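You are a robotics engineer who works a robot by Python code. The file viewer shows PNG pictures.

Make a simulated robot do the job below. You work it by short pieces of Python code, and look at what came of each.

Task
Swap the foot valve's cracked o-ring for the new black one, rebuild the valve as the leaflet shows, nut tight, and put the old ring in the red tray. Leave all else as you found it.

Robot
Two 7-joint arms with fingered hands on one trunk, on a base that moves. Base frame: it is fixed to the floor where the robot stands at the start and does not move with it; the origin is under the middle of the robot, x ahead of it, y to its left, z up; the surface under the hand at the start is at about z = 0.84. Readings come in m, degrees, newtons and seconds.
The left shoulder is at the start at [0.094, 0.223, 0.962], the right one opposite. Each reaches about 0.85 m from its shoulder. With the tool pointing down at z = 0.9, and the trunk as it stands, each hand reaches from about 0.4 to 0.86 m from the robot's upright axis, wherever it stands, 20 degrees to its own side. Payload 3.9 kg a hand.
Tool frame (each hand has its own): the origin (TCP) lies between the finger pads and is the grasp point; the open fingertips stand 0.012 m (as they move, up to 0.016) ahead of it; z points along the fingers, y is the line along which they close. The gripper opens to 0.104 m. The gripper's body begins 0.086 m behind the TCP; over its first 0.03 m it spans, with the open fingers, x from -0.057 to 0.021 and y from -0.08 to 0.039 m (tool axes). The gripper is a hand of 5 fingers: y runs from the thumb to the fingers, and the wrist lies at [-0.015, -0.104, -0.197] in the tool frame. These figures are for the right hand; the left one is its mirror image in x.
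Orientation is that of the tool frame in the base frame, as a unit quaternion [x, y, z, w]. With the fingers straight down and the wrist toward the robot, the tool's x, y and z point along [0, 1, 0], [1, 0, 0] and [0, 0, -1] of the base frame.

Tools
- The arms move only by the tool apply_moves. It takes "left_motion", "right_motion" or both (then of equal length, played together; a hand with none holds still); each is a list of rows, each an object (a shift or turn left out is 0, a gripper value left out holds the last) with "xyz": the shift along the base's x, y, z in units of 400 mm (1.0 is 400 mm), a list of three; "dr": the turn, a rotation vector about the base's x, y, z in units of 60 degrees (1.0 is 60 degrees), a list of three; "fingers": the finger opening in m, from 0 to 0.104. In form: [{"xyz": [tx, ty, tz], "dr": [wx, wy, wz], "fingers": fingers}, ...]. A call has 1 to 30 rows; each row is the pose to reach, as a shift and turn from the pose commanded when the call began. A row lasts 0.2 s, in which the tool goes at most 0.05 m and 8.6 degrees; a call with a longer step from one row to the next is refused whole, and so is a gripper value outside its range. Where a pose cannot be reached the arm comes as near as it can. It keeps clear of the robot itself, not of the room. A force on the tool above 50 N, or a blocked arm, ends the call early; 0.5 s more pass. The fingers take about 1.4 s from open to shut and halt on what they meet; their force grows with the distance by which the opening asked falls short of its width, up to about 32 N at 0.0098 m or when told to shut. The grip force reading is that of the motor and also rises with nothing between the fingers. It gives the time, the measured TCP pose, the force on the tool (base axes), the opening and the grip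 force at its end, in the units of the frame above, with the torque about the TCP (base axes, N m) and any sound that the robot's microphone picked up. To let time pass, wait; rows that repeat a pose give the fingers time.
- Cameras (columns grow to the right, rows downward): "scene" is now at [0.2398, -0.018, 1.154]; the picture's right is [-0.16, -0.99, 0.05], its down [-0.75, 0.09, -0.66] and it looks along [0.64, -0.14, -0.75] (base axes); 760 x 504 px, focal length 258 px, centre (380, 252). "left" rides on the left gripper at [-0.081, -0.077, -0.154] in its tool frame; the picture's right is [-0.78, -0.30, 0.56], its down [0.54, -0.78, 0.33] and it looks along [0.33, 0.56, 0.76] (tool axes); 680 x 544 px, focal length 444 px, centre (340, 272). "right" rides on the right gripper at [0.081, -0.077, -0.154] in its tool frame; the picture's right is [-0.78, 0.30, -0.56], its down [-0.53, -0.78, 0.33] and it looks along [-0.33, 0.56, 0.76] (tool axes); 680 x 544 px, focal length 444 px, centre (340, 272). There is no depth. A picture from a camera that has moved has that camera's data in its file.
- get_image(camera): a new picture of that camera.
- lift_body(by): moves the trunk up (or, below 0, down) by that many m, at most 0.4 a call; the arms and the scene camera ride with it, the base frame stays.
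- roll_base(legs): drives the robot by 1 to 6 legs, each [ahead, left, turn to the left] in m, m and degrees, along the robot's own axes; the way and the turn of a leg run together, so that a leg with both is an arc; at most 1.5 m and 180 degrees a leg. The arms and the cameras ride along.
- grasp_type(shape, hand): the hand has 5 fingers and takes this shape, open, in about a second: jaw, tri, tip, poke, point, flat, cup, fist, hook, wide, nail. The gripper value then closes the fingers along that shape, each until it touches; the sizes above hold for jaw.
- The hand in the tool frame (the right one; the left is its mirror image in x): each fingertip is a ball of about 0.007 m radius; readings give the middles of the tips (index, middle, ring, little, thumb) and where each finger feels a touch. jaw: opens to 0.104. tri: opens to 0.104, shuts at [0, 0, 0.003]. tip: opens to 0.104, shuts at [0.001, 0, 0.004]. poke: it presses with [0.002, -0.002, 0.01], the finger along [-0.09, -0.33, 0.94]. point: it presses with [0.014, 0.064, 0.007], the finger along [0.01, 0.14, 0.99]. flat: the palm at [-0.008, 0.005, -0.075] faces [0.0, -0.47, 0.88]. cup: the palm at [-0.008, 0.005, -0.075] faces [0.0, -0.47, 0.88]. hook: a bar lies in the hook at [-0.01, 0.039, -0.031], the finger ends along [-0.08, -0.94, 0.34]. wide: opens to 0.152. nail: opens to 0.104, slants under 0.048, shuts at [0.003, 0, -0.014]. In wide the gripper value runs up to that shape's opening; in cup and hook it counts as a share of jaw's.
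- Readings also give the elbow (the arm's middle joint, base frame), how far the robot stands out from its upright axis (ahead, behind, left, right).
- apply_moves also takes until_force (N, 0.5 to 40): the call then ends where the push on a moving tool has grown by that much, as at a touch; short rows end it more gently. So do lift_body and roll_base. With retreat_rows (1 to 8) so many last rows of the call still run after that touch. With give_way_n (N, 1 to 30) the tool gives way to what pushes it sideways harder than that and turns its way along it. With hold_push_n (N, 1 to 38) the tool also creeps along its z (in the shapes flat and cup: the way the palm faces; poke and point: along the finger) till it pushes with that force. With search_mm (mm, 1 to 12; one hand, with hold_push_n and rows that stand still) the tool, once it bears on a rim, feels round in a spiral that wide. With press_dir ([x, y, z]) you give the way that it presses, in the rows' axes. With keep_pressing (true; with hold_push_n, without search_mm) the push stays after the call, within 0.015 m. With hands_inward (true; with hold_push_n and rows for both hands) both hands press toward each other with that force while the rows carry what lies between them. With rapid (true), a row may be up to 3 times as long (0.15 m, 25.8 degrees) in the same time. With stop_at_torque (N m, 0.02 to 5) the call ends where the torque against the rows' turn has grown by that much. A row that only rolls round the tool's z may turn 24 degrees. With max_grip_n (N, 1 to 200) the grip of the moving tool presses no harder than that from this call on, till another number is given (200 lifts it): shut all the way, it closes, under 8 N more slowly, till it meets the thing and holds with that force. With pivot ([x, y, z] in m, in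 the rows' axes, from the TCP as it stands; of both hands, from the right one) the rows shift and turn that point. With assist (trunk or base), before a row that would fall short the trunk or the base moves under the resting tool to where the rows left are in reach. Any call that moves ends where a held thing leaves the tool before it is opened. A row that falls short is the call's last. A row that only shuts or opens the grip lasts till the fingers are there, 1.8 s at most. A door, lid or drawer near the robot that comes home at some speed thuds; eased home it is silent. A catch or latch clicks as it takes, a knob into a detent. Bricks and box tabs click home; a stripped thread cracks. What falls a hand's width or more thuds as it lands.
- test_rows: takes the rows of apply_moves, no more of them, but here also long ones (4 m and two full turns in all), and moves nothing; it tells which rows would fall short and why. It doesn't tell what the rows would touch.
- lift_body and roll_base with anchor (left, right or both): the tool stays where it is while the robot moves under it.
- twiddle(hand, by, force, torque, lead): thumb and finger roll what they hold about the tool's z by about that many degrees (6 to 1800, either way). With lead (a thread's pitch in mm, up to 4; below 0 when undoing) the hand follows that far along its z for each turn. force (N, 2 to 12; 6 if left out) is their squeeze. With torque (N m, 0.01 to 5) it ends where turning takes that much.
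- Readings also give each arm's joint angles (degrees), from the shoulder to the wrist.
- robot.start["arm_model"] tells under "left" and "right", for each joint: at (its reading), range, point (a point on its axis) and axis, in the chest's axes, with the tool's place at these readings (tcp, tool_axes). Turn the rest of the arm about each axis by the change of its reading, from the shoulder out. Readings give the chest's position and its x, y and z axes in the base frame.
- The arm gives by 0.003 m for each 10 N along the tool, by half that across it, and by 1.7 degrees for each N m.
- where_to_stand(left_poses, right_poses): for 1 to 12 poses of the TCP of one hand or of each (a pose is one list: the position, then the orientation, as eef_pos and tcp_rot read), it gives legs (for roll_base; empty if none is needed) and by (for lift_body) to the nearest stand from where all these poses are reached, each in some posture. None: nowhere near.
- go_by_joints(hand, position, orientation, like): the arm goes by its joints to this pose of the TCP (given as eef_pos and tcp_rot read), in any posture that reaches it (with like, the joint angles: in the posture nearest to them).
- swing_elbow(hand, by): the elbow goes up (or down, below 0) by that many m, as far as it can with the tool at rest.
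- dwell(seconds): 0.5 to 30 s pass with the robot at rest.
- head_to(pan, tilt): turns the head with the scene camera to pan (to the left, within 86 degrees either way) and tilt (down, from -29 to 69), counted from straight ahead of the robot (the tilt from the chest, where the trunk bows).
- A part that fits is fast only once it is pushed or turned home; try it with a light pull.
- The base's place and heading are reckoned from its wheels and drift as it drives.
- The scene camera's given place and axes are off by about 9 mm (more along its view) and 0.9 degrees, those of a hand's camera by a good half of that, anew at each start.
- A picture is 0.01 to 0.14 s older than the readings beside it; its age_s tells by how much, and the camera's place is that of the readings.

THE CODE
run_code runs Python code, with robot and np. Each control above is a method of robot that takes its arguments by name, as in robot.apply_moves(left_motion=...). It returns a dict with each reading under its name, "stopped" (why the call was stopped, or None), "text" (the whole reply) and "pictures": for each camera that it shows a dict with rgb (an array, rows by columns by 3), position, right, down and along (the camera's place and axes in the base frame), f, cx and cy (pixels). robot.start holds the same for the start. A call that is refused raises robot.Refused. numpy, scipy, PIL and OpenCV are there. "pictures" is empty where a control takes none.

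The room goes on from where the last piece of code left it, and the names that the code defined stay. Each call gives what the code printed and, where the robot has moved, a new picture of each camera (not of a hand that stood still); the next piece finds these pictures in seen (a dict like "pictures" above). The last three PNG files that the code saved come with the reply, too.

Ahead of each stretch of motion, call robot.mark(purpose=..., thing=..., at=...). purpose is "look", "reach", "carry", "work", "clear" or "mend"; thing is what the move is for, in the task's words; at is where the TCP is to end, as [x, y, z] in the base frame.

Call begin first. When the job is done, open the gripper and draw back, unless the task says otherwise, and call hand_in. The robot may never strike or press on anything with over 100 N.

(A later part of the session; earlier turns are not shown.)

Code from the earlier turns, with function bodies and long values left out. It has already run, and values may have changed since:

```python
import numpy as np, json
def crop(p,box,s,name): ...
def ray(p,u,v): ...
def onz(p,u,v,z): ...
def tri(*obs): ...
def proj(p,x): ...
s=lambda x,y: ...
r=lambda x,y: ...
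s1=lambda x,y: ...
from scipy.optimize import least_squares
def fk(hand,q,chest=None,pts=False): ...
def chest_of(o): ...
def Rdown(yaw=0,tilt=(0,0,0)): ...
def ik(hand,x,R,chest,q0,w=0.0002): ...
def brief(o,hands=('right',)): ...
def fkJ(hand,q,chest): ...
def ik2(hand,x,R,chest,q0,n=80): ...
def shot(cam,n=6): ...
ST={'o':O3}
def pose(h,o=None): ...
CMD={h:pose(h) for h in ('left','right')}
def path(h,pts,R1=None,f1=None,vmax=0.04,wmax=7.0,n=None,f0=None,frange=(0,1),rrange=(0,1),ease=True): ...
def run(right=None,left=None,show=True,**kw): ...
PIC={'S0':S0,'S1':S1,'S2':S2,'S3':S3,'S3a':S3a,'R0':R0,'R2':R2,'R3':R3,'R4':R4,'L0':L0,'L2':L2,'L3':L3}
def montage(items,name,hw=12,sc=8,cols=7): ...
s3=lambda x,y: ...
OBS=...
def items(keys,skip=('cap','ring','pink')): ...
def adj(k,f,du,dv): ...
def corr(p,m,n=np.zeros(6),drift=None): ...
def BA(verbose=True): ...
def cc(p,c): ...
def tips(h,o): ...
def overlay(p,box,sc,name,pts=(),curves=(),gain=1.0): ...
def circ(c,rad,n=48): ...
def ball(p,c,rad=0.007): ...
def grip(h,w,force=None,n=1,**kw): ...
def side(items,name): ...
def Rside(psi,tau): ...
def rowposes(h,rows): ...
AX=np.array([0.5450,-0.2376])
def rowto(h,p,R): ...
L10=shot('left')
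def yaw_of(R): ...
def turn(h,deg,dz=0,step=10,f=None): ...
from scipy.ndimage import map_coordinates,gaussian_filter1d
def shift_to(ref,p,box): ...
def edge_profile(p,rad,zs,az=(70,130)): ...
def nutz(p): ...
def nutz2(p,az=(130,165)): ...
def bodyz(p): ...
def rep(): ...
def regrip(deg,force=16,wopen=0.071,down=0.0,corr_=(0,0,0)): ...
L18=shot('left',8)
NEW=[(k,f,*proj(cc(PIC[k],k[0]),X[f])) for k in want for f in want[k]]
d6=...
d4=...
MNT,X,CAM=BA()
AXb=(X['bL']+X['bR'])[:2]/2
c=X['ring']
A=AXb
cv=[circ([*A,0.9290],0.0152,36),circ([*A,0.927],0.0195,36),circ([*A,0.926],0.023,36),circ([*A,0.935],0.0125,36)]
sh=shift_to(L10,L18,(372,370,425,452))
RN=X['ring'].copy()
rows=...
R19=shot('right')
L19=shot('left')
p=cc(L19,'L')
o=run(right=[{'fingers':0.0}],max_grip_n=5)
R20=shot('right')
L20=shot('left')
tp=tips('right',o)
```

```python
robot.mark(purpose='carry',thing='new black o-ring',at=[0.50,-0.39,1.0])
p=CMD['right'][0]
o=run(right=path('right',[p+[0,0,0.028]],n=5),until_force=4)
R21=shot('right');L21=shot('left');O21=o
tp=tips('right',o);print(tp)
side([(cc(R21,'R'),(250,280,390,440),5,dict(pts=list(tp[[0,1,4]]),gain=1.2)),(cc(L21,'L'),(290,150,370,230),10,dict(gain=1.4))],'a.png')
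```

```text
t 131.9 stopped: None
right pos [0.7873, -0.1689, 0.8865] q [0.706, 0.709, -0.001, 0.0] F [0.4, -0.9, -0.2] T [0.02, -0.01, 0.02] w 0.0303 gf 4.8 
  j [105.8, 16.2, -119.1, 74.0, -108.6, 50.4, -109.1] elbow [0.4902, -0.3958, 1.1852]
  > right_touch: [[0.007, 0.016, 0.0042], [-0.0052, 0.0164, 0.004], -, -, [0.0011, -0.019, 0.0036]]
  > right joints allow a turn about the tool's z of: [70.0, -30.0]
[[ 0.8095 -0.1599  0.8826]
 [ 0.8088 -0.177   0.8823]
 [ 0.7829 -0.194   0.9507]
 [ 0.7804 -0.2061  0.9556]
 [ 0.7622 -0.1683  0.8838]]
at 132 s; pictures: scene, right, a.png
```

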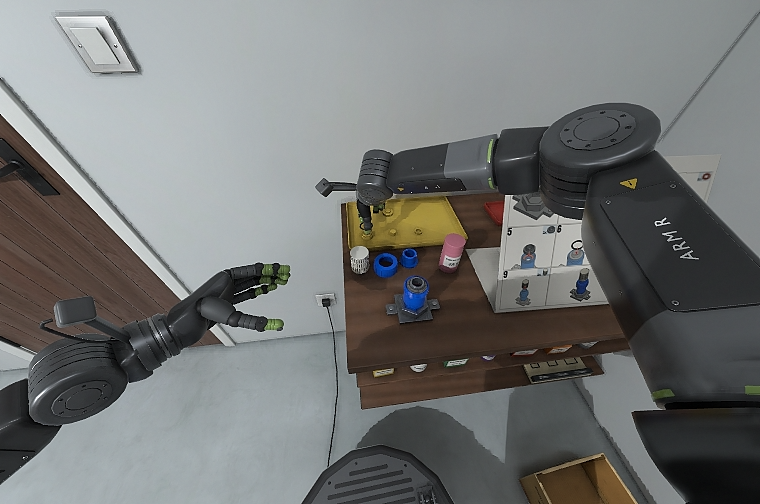

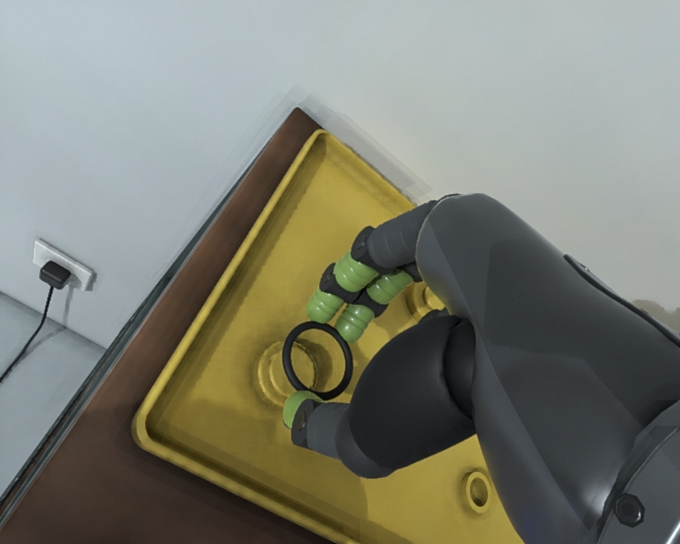

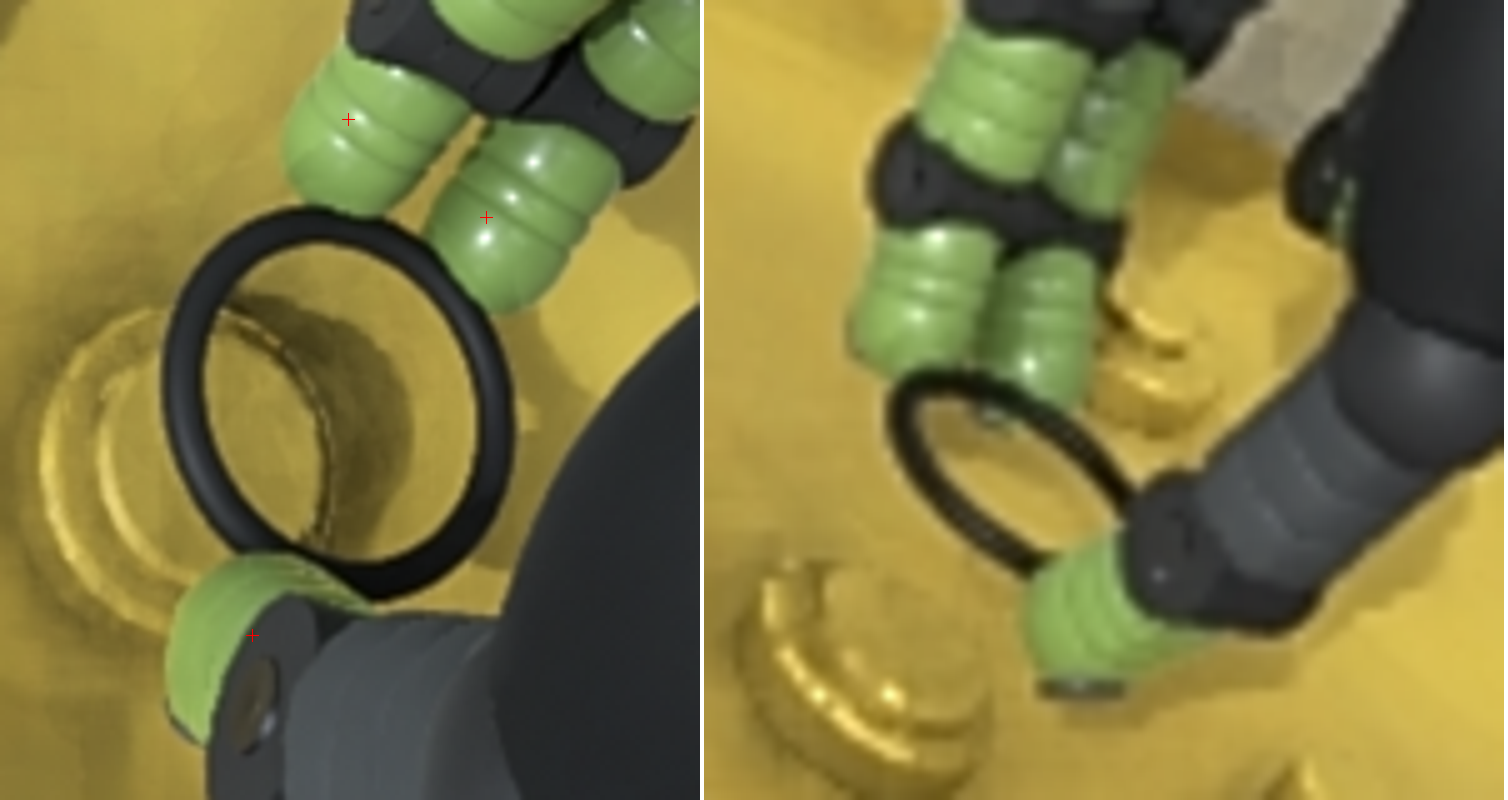

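```python
def torus_pts(c,nrm,R0=0.0154,n=72):
    nrm=nrm/np.linalg.norm(nrm);a=np.cross([0,1,0],nrm);a/=np.linalg.norm(a);b=np.cross(nrm,a)
    t=np.linspace(0,2*np.pi,n,endpoint=False);return c+R0*(np.outer(np.cos(t),a)+np.outer(np.sin(t),b))
def ring_mid(p,c,nrm,R0=0.0154,thr=60,n=72,bg=None):
    """midpoints of the dark band along normals of the projected circle"""
    uv=np.array([proj(p,x) for x in torus_pts(c,nrm,R0,n)]);g=np.array(p['rgb']).max(2)
    w=p['f']*0.004/np.linalg.norm(c-p['position']);out=[]
    for i in range(n):
        t=uv[(i+1)%n]-uv[i-1];t/=np.linalg.norm(t);nn=np.array([-t[1],t[0]])
        s_=np.linspace(-1.5*w,1.5*w,61);q=uv[i]+np.outer(s_,nn)-0.5
        v=map_coordinates(g,[q[:,1],q[:,0]],order=1);dk=v<thr
        if dk[0] or dk[-1] or not dk.any(): continue
        j=np.where(dk)[0];wd=s_[j[-1]]-s_[j[0]]
        if abs(wd/w-1)<0.3: out.append((uv[i]+nn*(s_[j[0]]+s_[j[-1]])/2,wd/w))
    return np.array([x[0] for x in out]),np.mean([x[1] for x in out])
def fit_ring(views,c0,R0=0.0154,thr=80,freeR=False,flat=False):
    x=np.r_[c0,0,0,R0]
    for _ in range(3):
        ms=[ring_mid(p,x[:3],np.array([x[3],x[4],1]),x[5],thr)[0] for p in views]
        def f(y):
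            res=[]
            for p,m in zip(views,ms):
                uv=np.array([proj(p,q) for q in torus_pts(y[:3],np.array([y[3],y[4],1]),y[5],120)])
                for q in m:
                    j=np.argmin(np.linalg.norm(uv-q,axis=1));t=uv[(j+1)%120]-uv[j-1];t/=np.linalg.norm(t);res.append((q-uv[j])@[-t[1],t[0]])
            return np.r_[res,(y[5]-R0)*(100 if freeR else 1e5),y[3:5]*(1e3 if flat else 0.1)]
        rr=least_squares(f,x,x_scale=[.001,.001,.001,.05,.05,.001],loss='soft_l1',f_scale=0.5);x=rr.x
    return x,np.sqrt(np.mean(rr.fun**2)),[len(m) for m in ms]
print('on pedestal',fit_ring([CAM['R18'],CAM['L8'],CAM['R14']],RN,freeR=True,flat=True))
x19=fit_ring([cc(R19,'R')],RN,flat=True);print('R19',x19)
p,R=pose('right',O21)
x,e,n_=fit_ring([cc(R21,'R')],p+R@[0,0,0.002]);print(x,e,n_,'in tool',R.T@(x[:3]-p))
x,e,n_=fit_ring([cc(R21,'R'),cc(L21,'L')],x[:3]);print(x,e,n_,'in tool',R.T@(x[:3]-p))
CMD['right']=pose('right');CMD['left']=pose('left')
WAIT=np.array([0.52,-0.40,1.08])
rowsR=path('right',[[0.76,-0.18,0.95],[0.63,-0.25,1.03],[0.55,-0.34,1.07],WAIT],Rdown(0),n=14)
RLd=Rdown(-60)
rowsL=[{}]*3+path('left',[[0.525,-0.03,1.0],[0.54,-0.16,1.0],[AX[0],AX[1]+0.004,0.985],[*AX,0.965]],RLd,f1=0.046,f0=0.104,rrange=(0,0.85),n=21)
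rowsR2=rowsR+[rowsR[-1]]*(len(rowsL)-len(rowsR))
print(robot.test_rows(right_motion=rowsR2,left_motion=[w or {'xyz':[0,0,0]} for w in rowsL])['text'])
```

```text
on pedestal (array([ 0.7856, -0.1702,  0.8547, -0.0001, -0.    ,  0.0156]), np.float64(0.4748451199837024), [35, 13, 46])
R19 (array([ 0.7872, -0.1711,  0.8533,  0.    ,  0.    ,  0.0154]), np.float64(0.435740707828794), [24])
[ 0.7825 -0.1667  0.8885  0.0363  0.047   0.0154] 0.19381472356135954 [41] in tool [ 0.0023 -0.0048 -0.002 ]
[ 0.7845 -0.1684  0.8844  0.0168  0.0905  0.0154] 0.6274678069316241 [47, 42] in tool [ 0.0005 -0.0027  0.0021]
every row is in reach
left fingertips at the last pose, as now bent (base frame): [[0.565, -0.285, 0.961], [0.579, -0.275, 0.961], [0.594, -0.268, 0.964], [0.607, -0.26, 0.981], [0.519, -0.194, 0.962]]
right fingertips at the last pose, as now bent (base frame): [[0.54, -0.392, 1.076], [0.54, -0.409, 1.076], [0.514, -0.426, 1.144], [0.512, -0.438, 1.149], [0.494, -0.401, 1.077]]
at 132 s; pictures: scene
```

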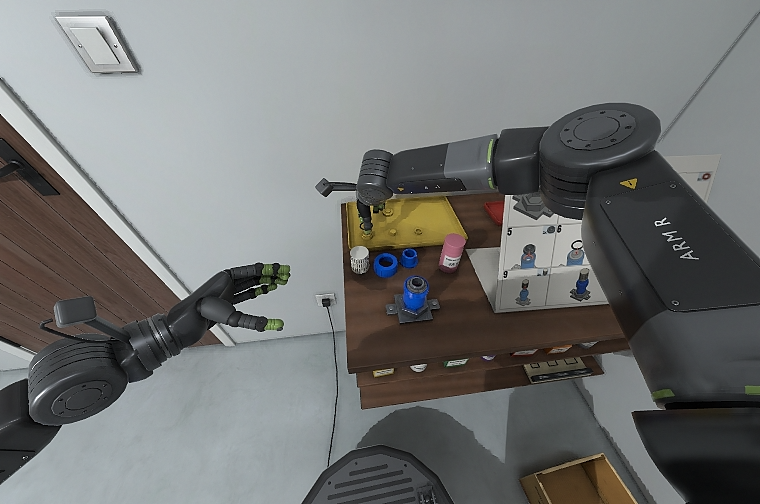

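```python
robot.mark(purpose='reach',thing='cracked o-ring',at=[*AX,0.935])
o=robot.grasp_type(shape='nail',hand='left');ST['o']=o;print(o['left_fingertips'],o['right_grip_force'])
AX=np.array([0.5450,-0.2379])
rowsR=path('right',[[0.76,-0.18,0.95],[0.62,-0.24,1.03],[0.535,-0.32,1.065],WAIT],Rdown(0),n=14)
rowsL=[{'xyz':[0,0,0]}]*3+path('left',[[0.525,-0.03,1.0],[0.54,-0.16,1.0],[AX[0],AX[1]+0.004,0.985],[*AX,0.965]],RLd,f1=0.046,f0=0.104,rrange=(0,0.85),n=21)
o=run(right=rowsR,left=rowsL)
L22=shot('left');R22=shot('right');S22=shot('scene');O22=o
print(o['left_fingertips'],o['chest position'])
tp=tips('left',o);print(tp)
cv=[circ([*AX,0.927],0.0156,36),circ([*AX,0.9325],0.0125,36),circ([*AX,0.9245],0.023,36)]
overlay(cc(L22,'L'),(290,250,490,470),5,'a.png',pts=list(tp[[0,4]]),curves=cv,gain=1.4)
```

```text
[[-0.0004, 0.0588, 0.0026], [0.0082, -0.0033, -0.0436], [0.0253, -0.0081, -0.0497], [0.0367, -0.0083, -0.0564], [0.0002, -0.0592, 0.0023]] 5.3
t 139.0 stopped: None
right pos [0.5191, -0.4018, 1.0807] q [0.708, 0.706, 0.001, -0.001] F [0.2, 0.3, 0.3] T [0.04, 0.03, 0.03] w 0.0293 gf 4.8 
  j [148.3, 78.3, -113.7, 131.3, -92.3, 82.5, -127.3] elbow [0.229, -0.6403, 1.1903]
left pos [0.5456, -0.2374, 0.9647] q [0.966, 0.258, 0.0, -0.001] F [-0.5, 0.2, 1.6] T [0.0, 0.01, 0.01] w 0.0441 gf 0.0 
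  j [80.6, 7.1, -69.4, 103.0, 61.3, -78.8, 29.8] elbow [0.4916, 0.1453, 1.0586]
  > right_touch: [[0.0069, 0.0156, 0.0038], [-0.0062, 0.0153, 0.004], -, -, [0.0018, -0.0187, 0.0036]]
  > left joints allow a turn about the tool's z of: [130.0, -120.0]
  > right joints allow a turn about the tool's z of: [300.0, -30.0]
[[0.0001, 0.0297, -0.0136], [0.0087, -0.0045, -0.0467], [0.0251, -0.0067, -0.0545], [0.0361, -0.008, -0.0623], [-0.0007, -0.0305, -0.0141]] [0.1351, -0.1024, 1.1325]
[[ 0.5605 -0.2631  0.9782]
 [ 0.5509 -0.2293  1.0114]
 [ 0.564  -0.2192  1.0192]
 [ 0.5729 -0.2126  1.027 ]
 [ 0.5298 -0.2113  0.9789]]
at 139 s; pictures: scene, right, left, a.png
```

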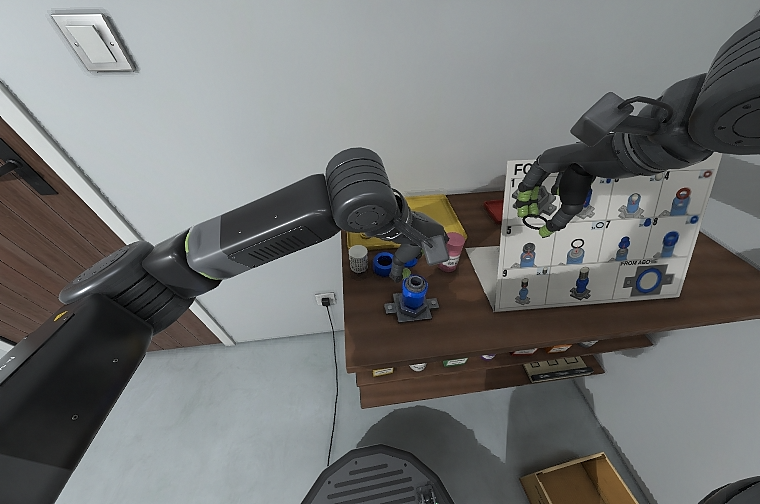

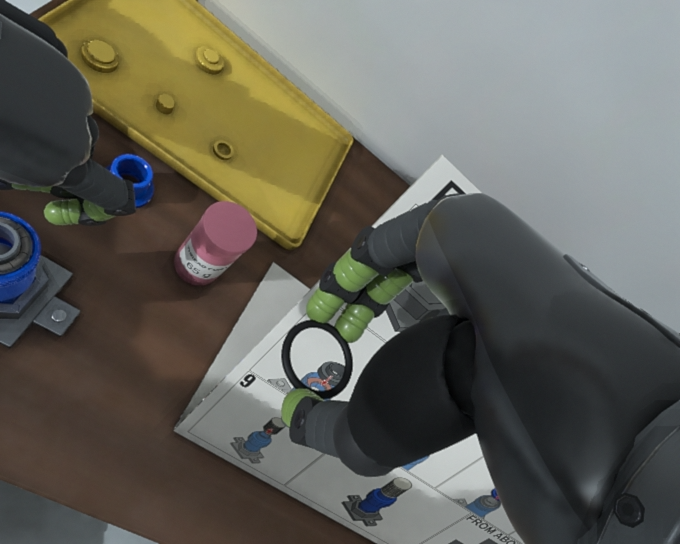

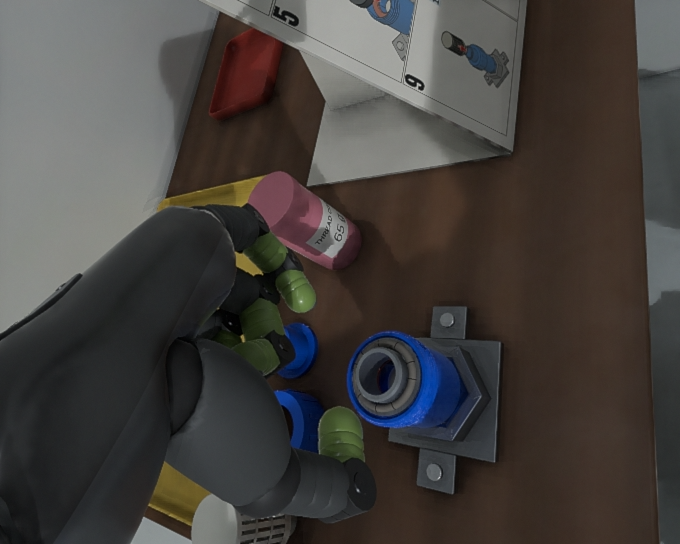

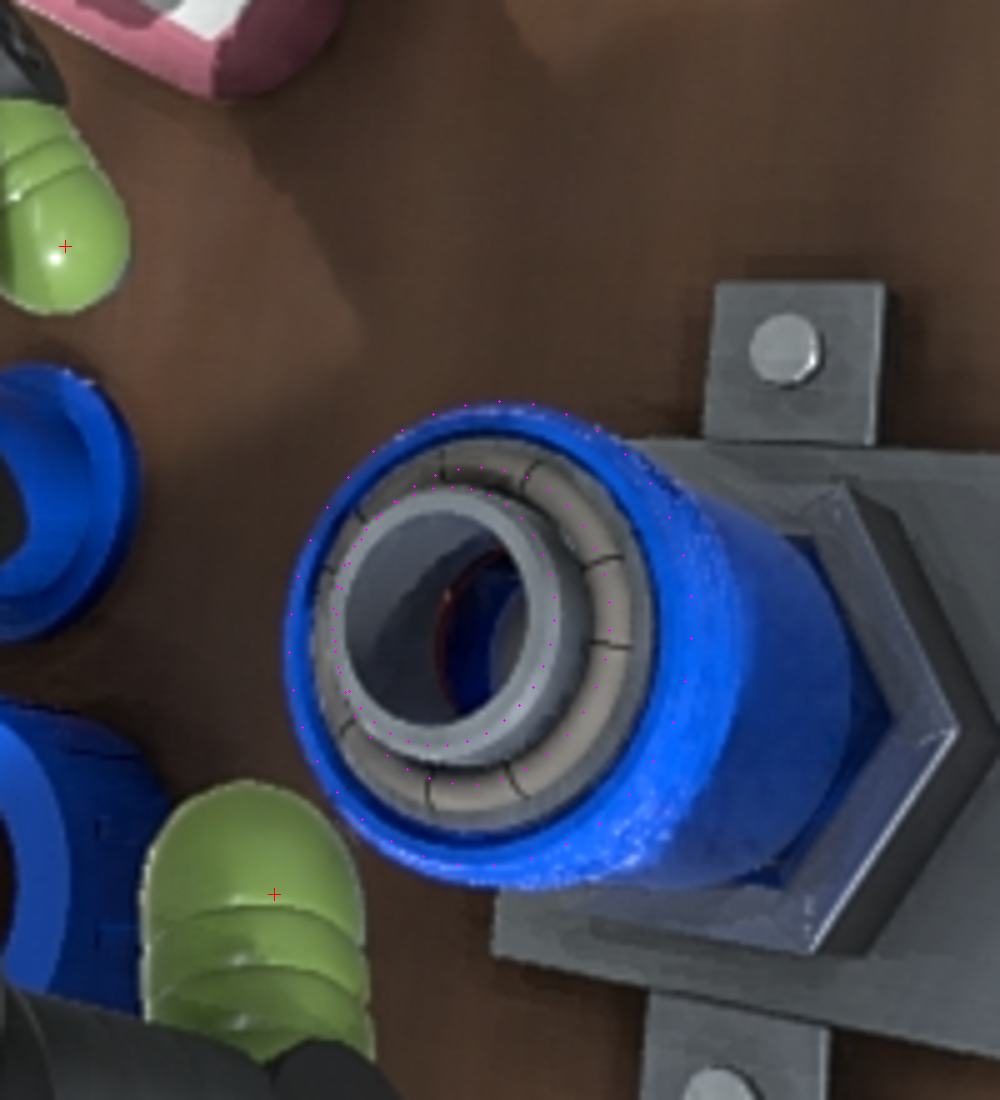

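```python
PIC['L22']=L22;PIC['R22']=R22
side([(cc(R22,'R'),(0,160,130,310),6,dict(pts=list(tp[[0]]),gain=1.3,curves=cv)),(cc(S22,'S'),(380,225,450,315),10,dict(pts=list(tp[[0,4]]),gain=1.3))],'a.png')
p=cc(L22,'L')
def fitcirc(p,uvs,z=None,R=None):
    def f(y):
        zz=z if z is not None else y[2];rr_=R if R is not None else y[2]
        return [np.linalg.norm(onz(p,u,v,zz)[:2]-y[:2])-rr_ for u,v in uvs]
    rr=least_squares(f,[*AX,0.015 if z is not None else 0.927],x_scale=0.001);return rr.x,np.abs(rr.fun).max()
T=lambda pts:[(290+x/5,250+y/5) for x,y in pts]
seat=T([(485,437),(560,456),(625,525),(655,620),(635,720),(570,802),(480,832),(400,812),(335,745),(311,650),(335,545),(395,468)])
hole=T([(440,510),(500,540),(526,610),(505,685),(435,724),(370,700),(344,630),(370,545)])
ringc=T([(535,477),(603,561),(610,645),(519,781),(429,793),(347,727),(444,464)])
for z in (0.923,0.924,0.925,0.926): print('seat',z,fitcirc(p,seat,z=z))
for z in (0.931,0.932,0.933): print('hole',z,fitcirc(p,hole,z=z))
for z in (0.926,0.927,0.928): print('ring',z,fitcirc(p,ringc,z=z))
print('bolts',onz(p,447,319.7,0.8511),onz(p,434,471.5,0.8511),X['bR'],X['bL'])
```

```text
seat 0.923 (array([ 0.5464, -0.2377,  0.0198]), np.float64(0.00035385806857959196))
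seat 0.924 (array([ 0.5459, -0.2375,  0.0197]), np.float64(0.0003521083072513982))
seat 0.925 (array([ 0.5453, -0.2374,  0.0196]), np.float64(0.0003503585438541061))
seat 0.926 (array([ 0.5447, -0.2373,  0.0195]), np.float64(0.0003486087808668506))
hole 0.931 (array([ 0.5468, -0.2378,  0.0105]), np.float64(0.0001812331672829976))
hole 0.932 (array([ 0.5462, -0.2377,  0.0104]), np.float64(0.00018030011765101002))
hole 0.933 (array([ 0.5456, -0.2376,  0.0104]), np.float64(0.0001793670861425841))
ring 0.926 (array([ 0.5462, -0.2378,  0.0166]), np.float64(0.00010036277489643489))
ring 0.927 (array([ 0.5457, -0.2377,  0.0165]), np.float64(9.98573338755436e-05))
ring 0.928 (array([ 0.5451, -0.2376,  0.0164]), np.float64(9.93570086444441e-05))
bolts [ 0.5442 -0.2844  0.8511] [ 0.5477 -0.191   0.8511] [ 0.5435 -0.2853  0.8511] [ 0.5468 -0.1908  0.8512]
at 139 s; pictures: a.png
```

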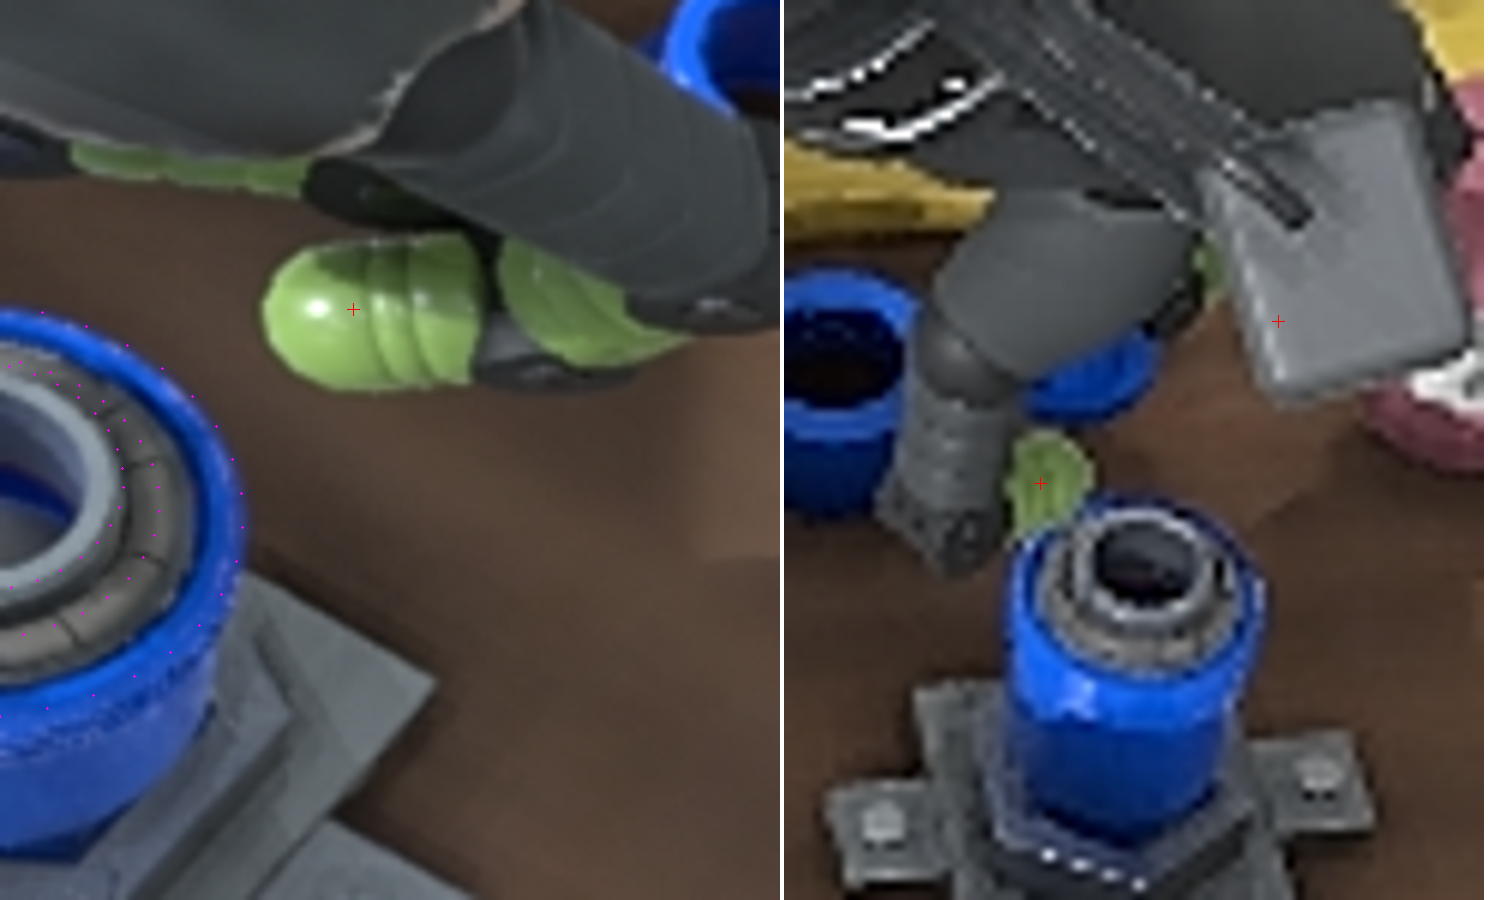

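```python
CMD['left']=pose('left')
o=run(left=path('left',[[0.5458,-0.2377,0.923]],RLd,f1=0.037,f0=0.046,frange=(0,0.6),n=7))
L23=shot('left');R23=shot('right');S23=shot('scene');O23=o
tp=tips('left',o);print(o['left_fingertips'],tp[[0,4]])
AL=np.array([0.5459,-0.2377])
cv=[circ([*AL,0.9263],0.0158,36),circ([*AL,0.924],0.0197,36)]
side([(cc(L23,'L'),(260,250,430,470),4.5,dict(pts=list(tp[[0,4]]),curves=cv+[circ([*AL,0.9263],0.0,1)],gain=1.5)),(cc(R23,'R'),(0,180,110,320),7,dict(pts=list(tp[[0]]),gain=1.4))],'a.png')
```

```text
t 141.0 stopped: None
left pos [0.5454, -0.2401, 0.9237] q [0.966, 0.258, 0.0, -0.001] F [0.3, 0.1, 0.3] T [0.02, 0.0, 0.0] w 0.0372 gf 0.0 
  j [76.4, 7.9, -72.5, 103.3, 57.0, -75.6, 29.5] elbow [0.488, 0.1522, 1.0343]
  > right_touch: [[0.0067, 0.016, 0.0033], [-0.0072, 0.0158, 0.0044], -, -, [0.0007, -0.0178, 0.0024]]
  > left joints allow a turn about the tool's z of: [130.0, -120.0]
[[-0.0026, 0.0262, -0.0137], [0.0087, -0.0045, -0.0467], [0.0251, -0.0067, -0.0545], [0.0369, -0.0078, -0.0603], [-0.0004, -0.0266, -0.0152]] [[ 0.5562 -0.2641  0.9373]
 [ 0.5318 -0.2173  0.939 ]]
at 141 s; pictures: scene, left, a.png
```

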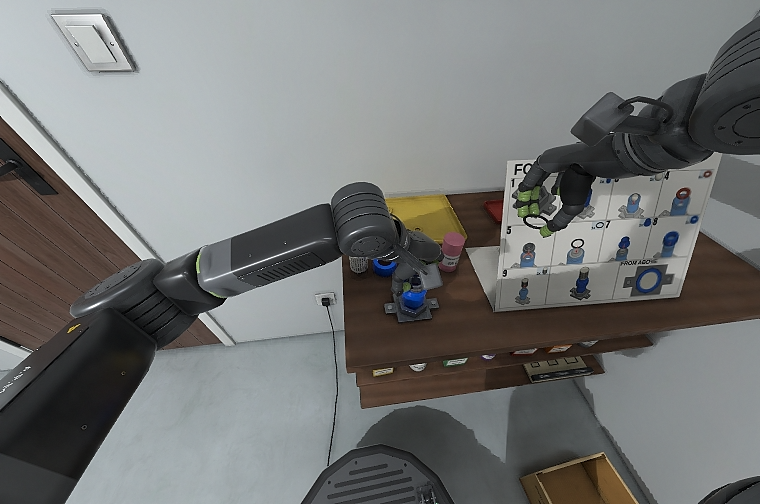

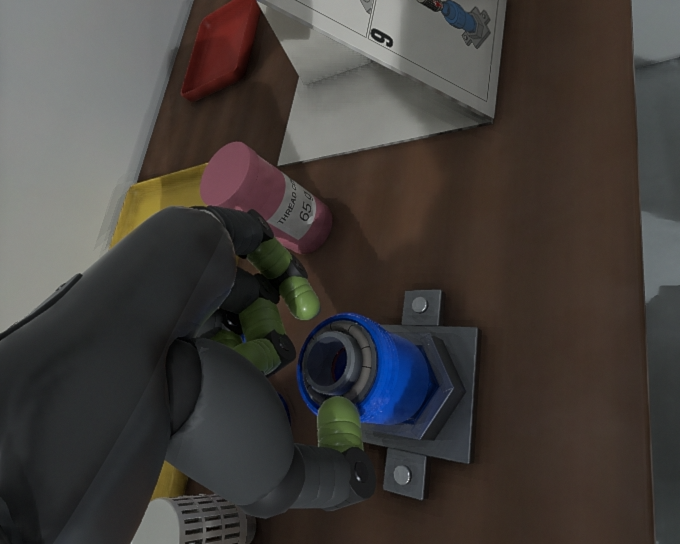

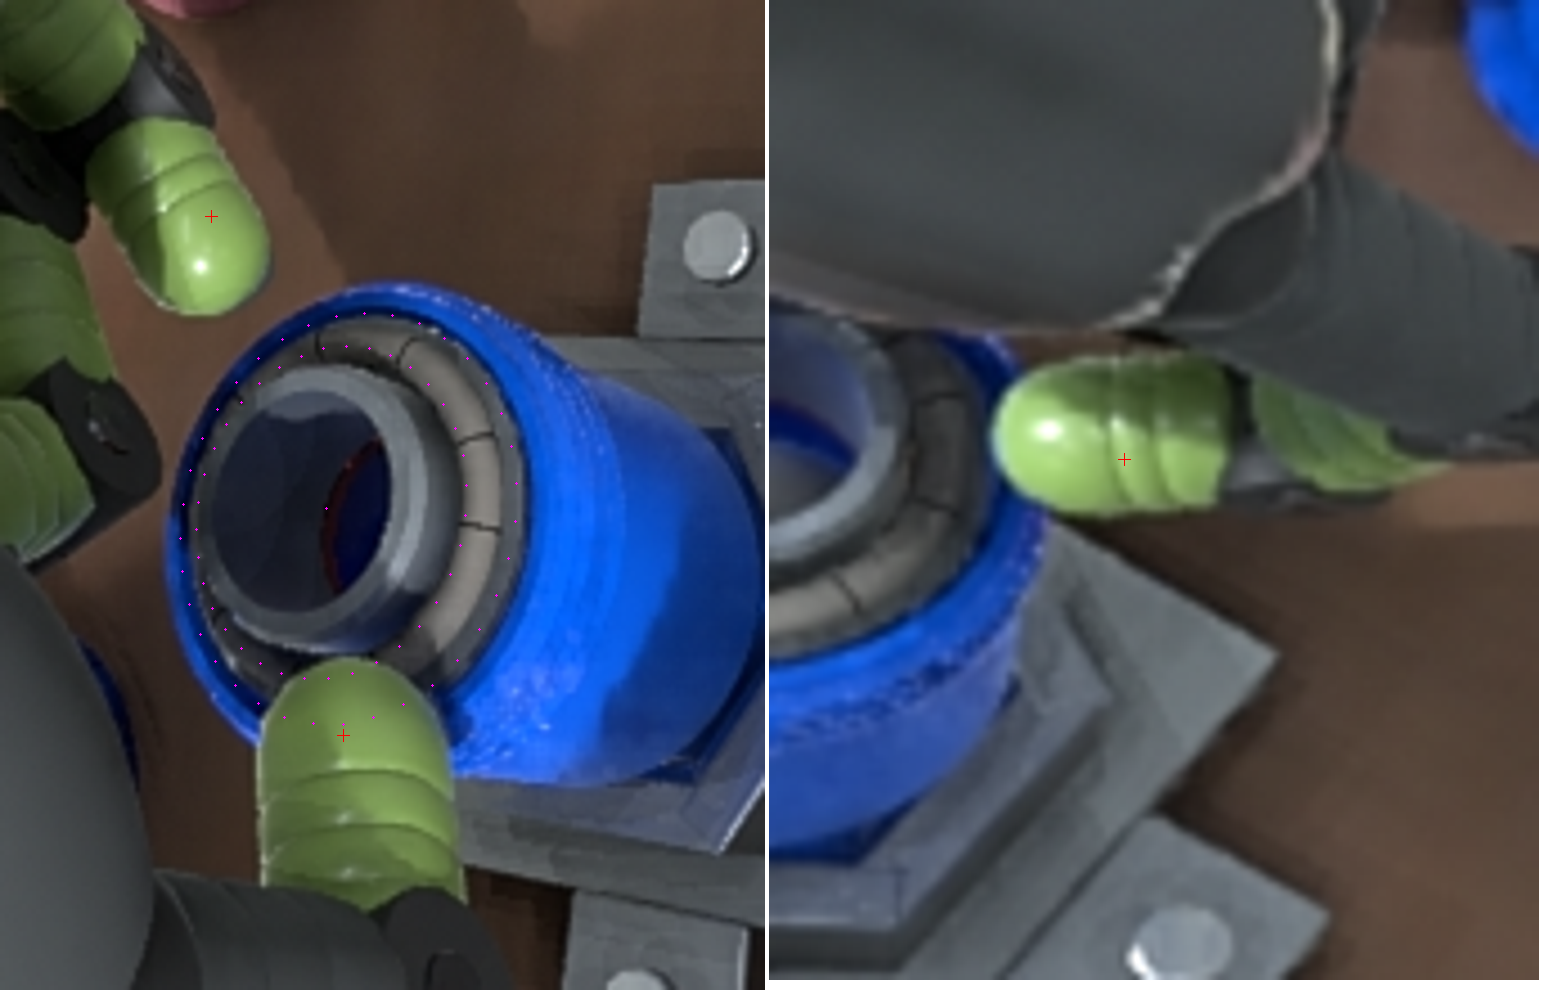

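```python
def refine(p,obs):
    """small pose correction of one picture from known points"""
    def f(n): 
        q=corr(p,np.zeros(6),n);return np.r_[np.concatenate([(proj(q,w)-uv)/0.5 for w,uv in obs]),n[:3]/0.0012,n[3:]/np.radians(0.15)]
    n=least_squares(f,np.zeros(6),x_scale=0.001).x;return corr(p,np.zeros(6),n),n
pL=cc(L23,'L');pR=cc(R23,'R')
pL2,nL=refine(pL,[(X['bR'],(419.3,304.3)),(X['bL'],(401.5,475)),(X['hFL'],(470.5,462.5)),(X['hFR'],(478,328)),(X['lF'],(278,166))]);print('left pose corr',nL)
pR2,nR=refine(pR,[(X['bR'],(59.3,314.7)),(X['p3'],(166,101.5)),(X['p4'],(223.5,148.5)),(X['lF'],(273,264)),(X['lBL'],(174.5,430))]);print('right pose corr',nR)
T=lambda pts:[(260+x/4.5,250+y/4.5) for x,y in pts]
seat=T([(360,315),(430,328),(495,400),(526,500),(512,600),(460,680),(262,690),(208,620),(190,530),(212,425),(270,350)])
print('seat',fitcirc(pL2,seat,z=0.924))
print('index',tri((pL2,306.7,307.3),(pR2,42.7,242.6)))
print('thumb',onz(pL2,338.2,416.7,0.9385),'index',onz(pL2,306.7,307.3,0.9375))
print('tcp corrected',pose('left')[0]+nL[:3], 'read tips',tp[[0,4]]+nL[:3])
```

```text
left pose corr [-0.0004 -0.0002  0.0017 -0.0002  0.0005 -0.0006]
right pose corr [-0.0007 -0.0004  0.001  -0.001  -0.0018 -0.0003]
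seat (array([ 0.5454, -0.2382,  0.0198]), np.float64(0.0009391311577596866))
index (array([ 0.5553, -0.2603,  0.9385]), [8.06971415926103e-05, 8.069714159270482e-05])
thumb [ 0.5318 -0.2165  0.9385] index [ 0.5563 -0.2606  0.9375]
tcp corrected [ 0.545  -0.2403  0.9254] read tips [[ 0.5558 -0.2643  0.939 ]
 [ 0.5314 -0.2175  0.9406]]
at 141 s; pictures: none, as the robot has not moved
```

```python
p=CMD['left'][0];sh_=np.array([0.0018,0.0013,0])
rows=path('left',[p+sh_+[0,0,-0.002]],n=1)
rows+=[{'xyz':list((sh_+[0,0,-d])/0.4)} for d in (0.004,0.006,0.008,0.010,0.012)]
o=run(left=rows,until_force=3)
L24=shot('left',4);R24=shot('right',4);O24=o
print(o['left_fingertips'])
side([(cc(L24,'L'),(260,250,430,470),4.5,dict(gain=1.5)),(cc(R24,'R'),(0,180,110,320),7,dict(gain=1.4))],'a.png')
```

```text
t 142.7 stopped: stopped in row 6 (left hand): the force on the tool changed by as much as was asked; the commanded pose now lies on the row's line, as far along as the tool got
left pos [0.5475, -0.2368, 0.9169] q [0.966, 0.258, 0.0, -0.001] F [0.9, 0.2, 1.3] T [-0.02, -0.01, 0.02] w 0.037 gf 0.0 
  j [75.6, 8.3, -72.8, 103.1, 56.5, -74.9, 29.0] elbow [0.4831, 0.1519, 1.0234]
  > left_touch: [[-0.0019, 0.0224, -0.0055], -, -, -, [0.0018, -0.0208, -0.0072]]
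  > right_touch: [[0.0072, 0.0158, 0.004], [-0.0066, 0.0162, 0.004], -, -, [0.0005, -0.018, 0.0028]]
  > left joints allow a turn about the tool's z of: [130.0, -120.0]
  > stopped in row 6 (left hand): the force on the tool changed by as much as was asked; the commanded pose now lies on the row's line, as far along as the tool got
[[-0.0023, 0.0265, -0.0136], [0.0087, -0.0045, -0.0467], [0.0251, -0.0067, -0.0545], [0.0369, -0.0078, -0.0603], [-0.0004, -0.0266, -0.0152]]
at 143 s; pictures: scene, left, a.png
```

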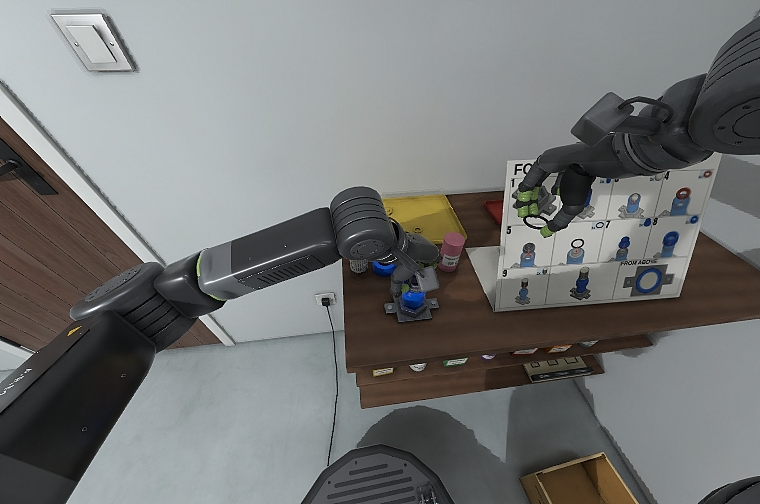

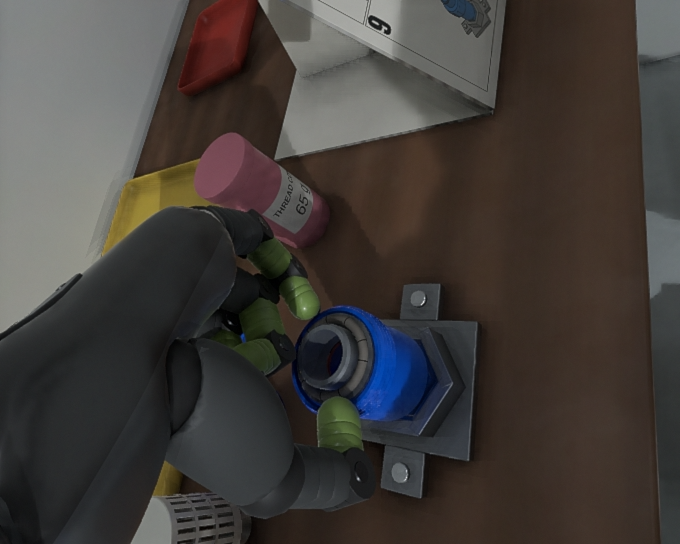

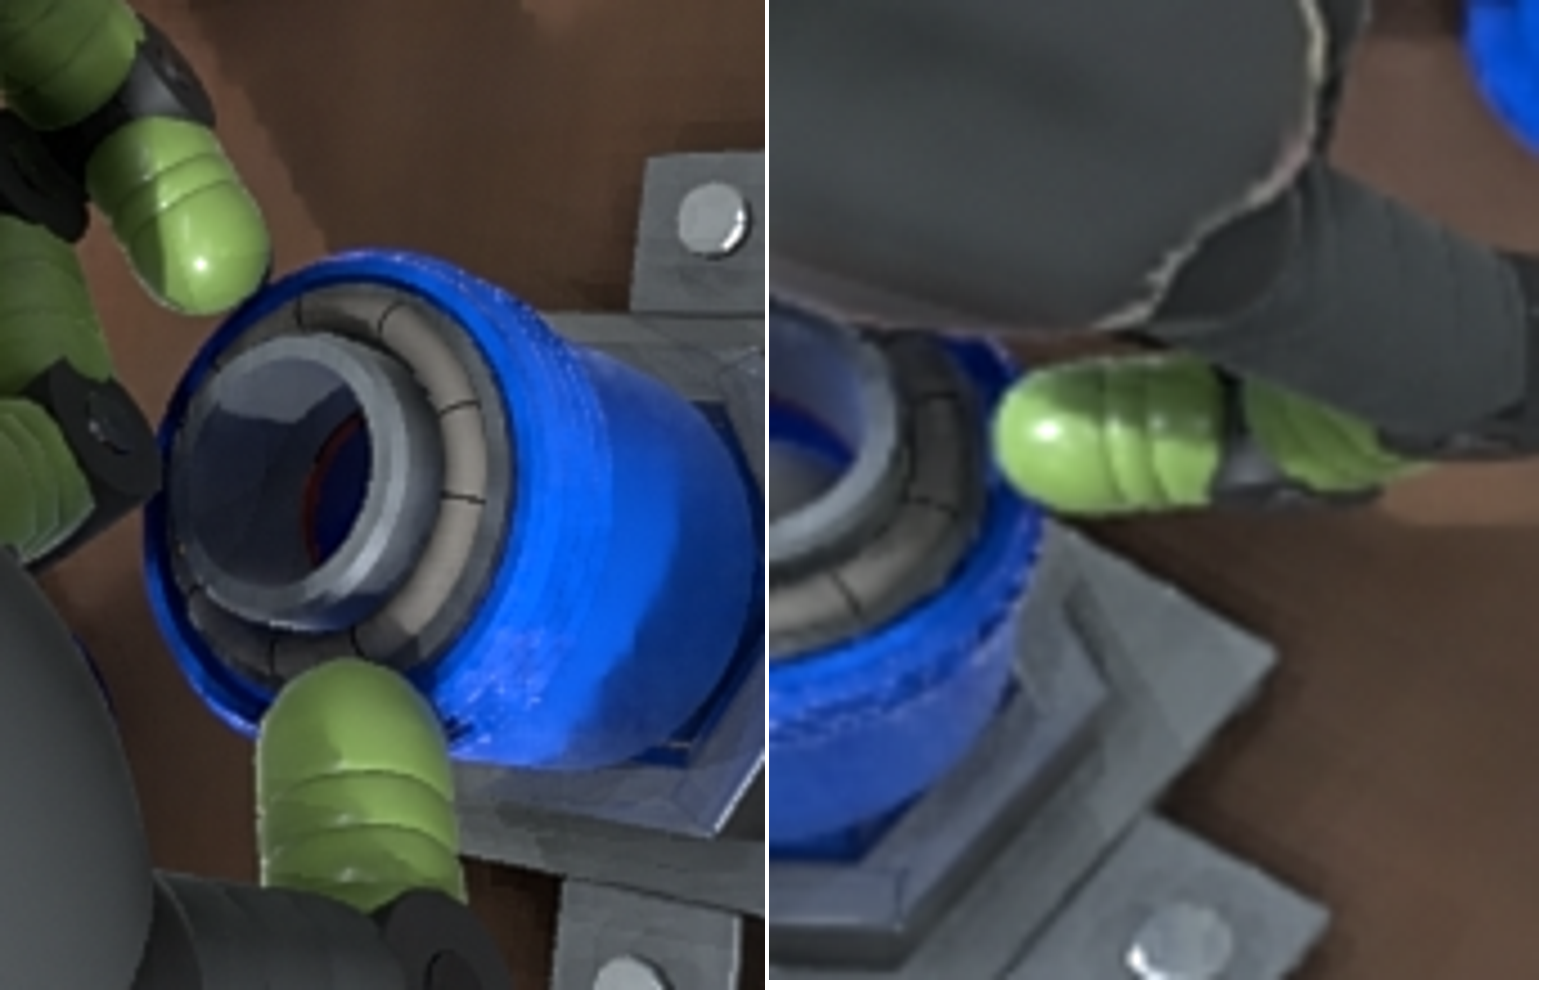

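```python
o=run(left=[{'fingers':0.0}],max_grip_n=5,hold_push_n=2.5)
L25=shot('left',4);R25=shot('right',4);O25=o
print(o['left_fingertips'],o['right_grip_force'])
side([(cc(L25,'L'),(260,250,430,470),4.5,dict(gain=1.5)),(cc(R25,'R'),(0,180,110,320),7,dict(gain=1.4))],'a.png')
```

```text
t 144.0 stopped: None
left pos [0.5477, -0.237, 0.9165] q [0.966, 0.258, 0.0, -0.001] F [0.9, -1.3, 2.1] T [0.04, 0.0, 0.0] w 0.0354 gf 5.4 
  j [75.6, 8.3, -72.9, 103.1, 56.4, -74.8, 29.0] elbow [0.4831, 0.1519, 1.0234]
  > left_touch: [[-0.0023, 0.0205, -0.0077], -, -, -, [-0.0002, -0.0213, -0.0067]]
  > right_touch: [[0.0068, 0.0158, 0.004], [-0.0057, 0.0167, 0.0036], -, -, [0.0001, -0.018, 0.0029]]
  > left joints allow a turn about the tool's z of: [130.0, -120.0]
[[-0.0029, 0.0254, -0.0131], [0.0091, -0.003, -0.0541], [0.0247, -0.0065, -0.0616], [0.0367, -0.0076, -0.0669], [-0.0007, -0.0266, -0.0153]] 5.0
at 144 s; pictures: scene, a.png
```

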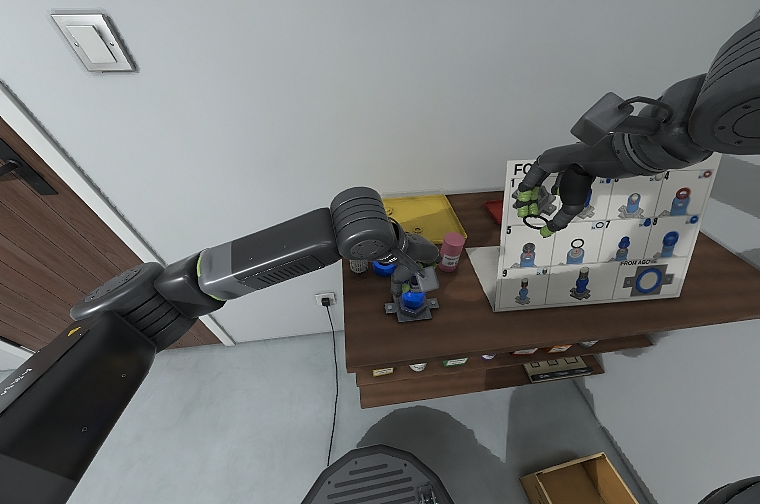

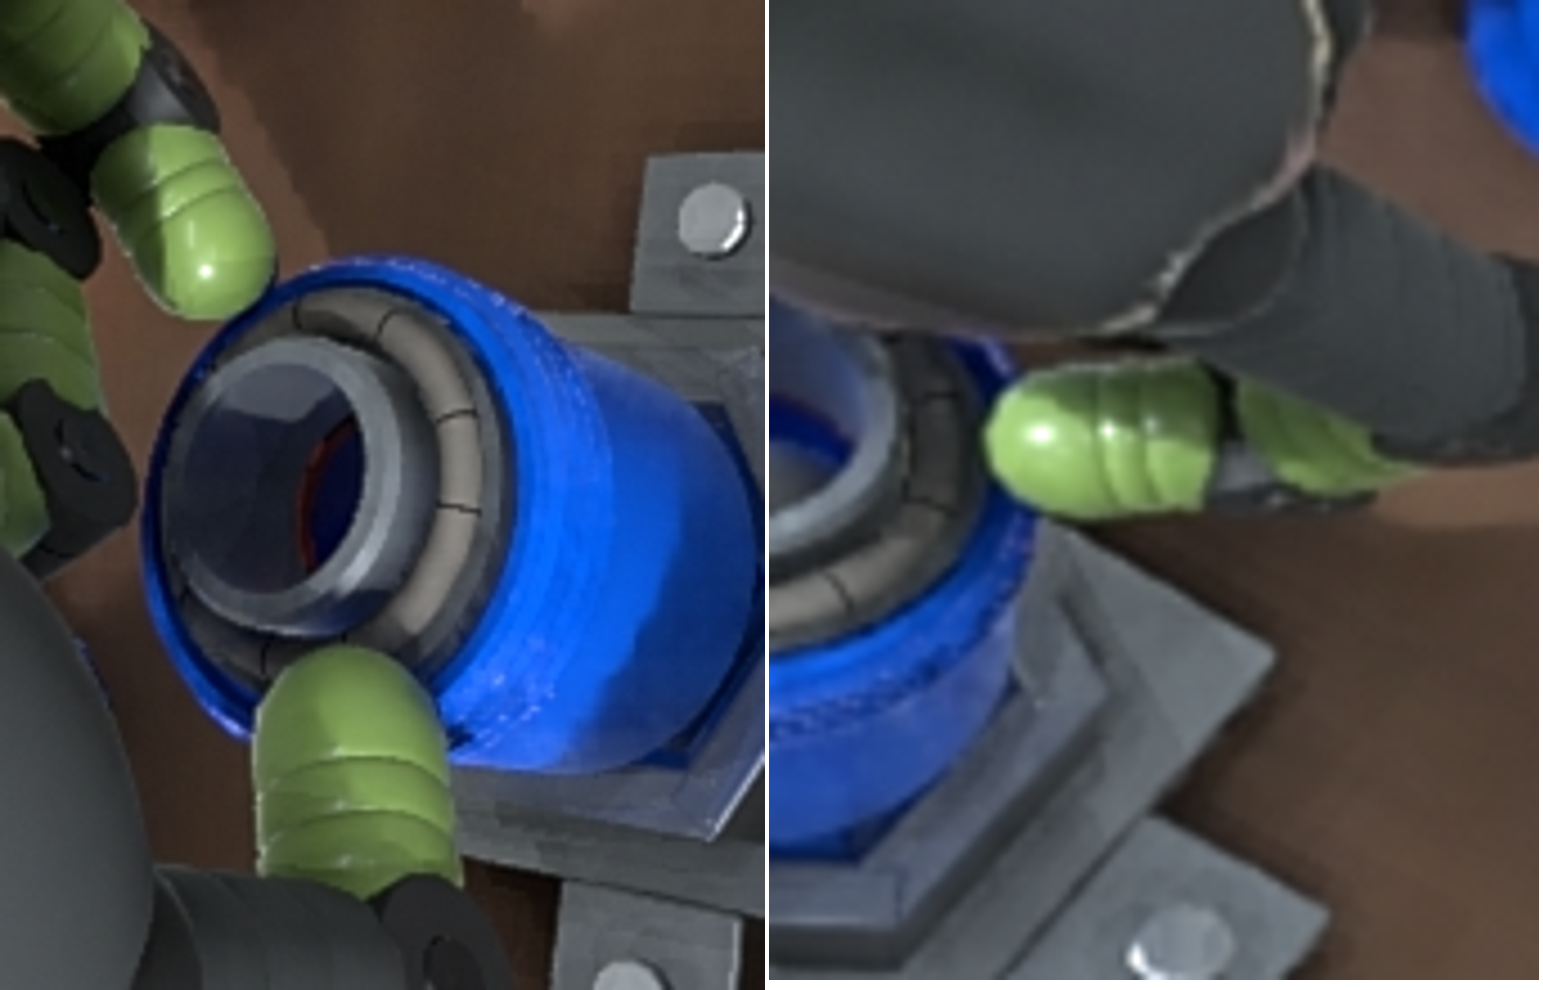

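```python
robot.mark(purpose='work',thing='cracked o-ring',at=[0.5476,-0.237,0.918])
rows=[{'xyz':[0,0,d/0.4],'fingers':0.0} for d in (0.0007,0.0014,0.0014,0.0014)]
o=run(left=rows,max_grip_n=5)
L26=shot('left',4);R26=shot('right',4);O26=o
print(o['left_fingertips'],o['left_mean force'])
side([(cc(L26,'L'),(260,250,430,470),4.5,dict(gain=1.5)),(cc(R26,'R'),(0,180,110,320),7,dict(gain=1.4))],'a.png')
```

```text
t 145.1 stopped: None
left pos [0.5476, -0.2369, 0.9168] q [0.966, 0.258, 0.0, -0.001] F [0.5, 0.0, 0.3] T [0.02, -0.01, 0.02] w 0.0351 gf 5.6 
  j [75.6, 8.3, -72.8, 103.1, 56.5, -74.9, 29.0] elbow [0.4831, 0.1519, 1.0234]
  > left_touch: [[-0.0022, 0.0203, -0.0052], -, -, -, [-0.0002, -0.0202, -0.0074]]
  > right_touch: [[0.0067, 0.0162, 0.0036], [-0.0068, 0.0161, 0.0036], -, -, [0.0006, -0.0178, 0.0026]]
  > left joints allow a turn about the tool's z of: [130.0, -120.0]
[[-0.0029, 0.0254, -0.0131], [0.009, -0.0029, -0.0573], [0.0247, -0.0068, -0.0637], [0.0379, -0.0071, -0.0687], [-0.0007, -0.0266, -0.0153]] [-0.15, -0.27, 1.21]
at 145 s; pictures: scene, a.png
```

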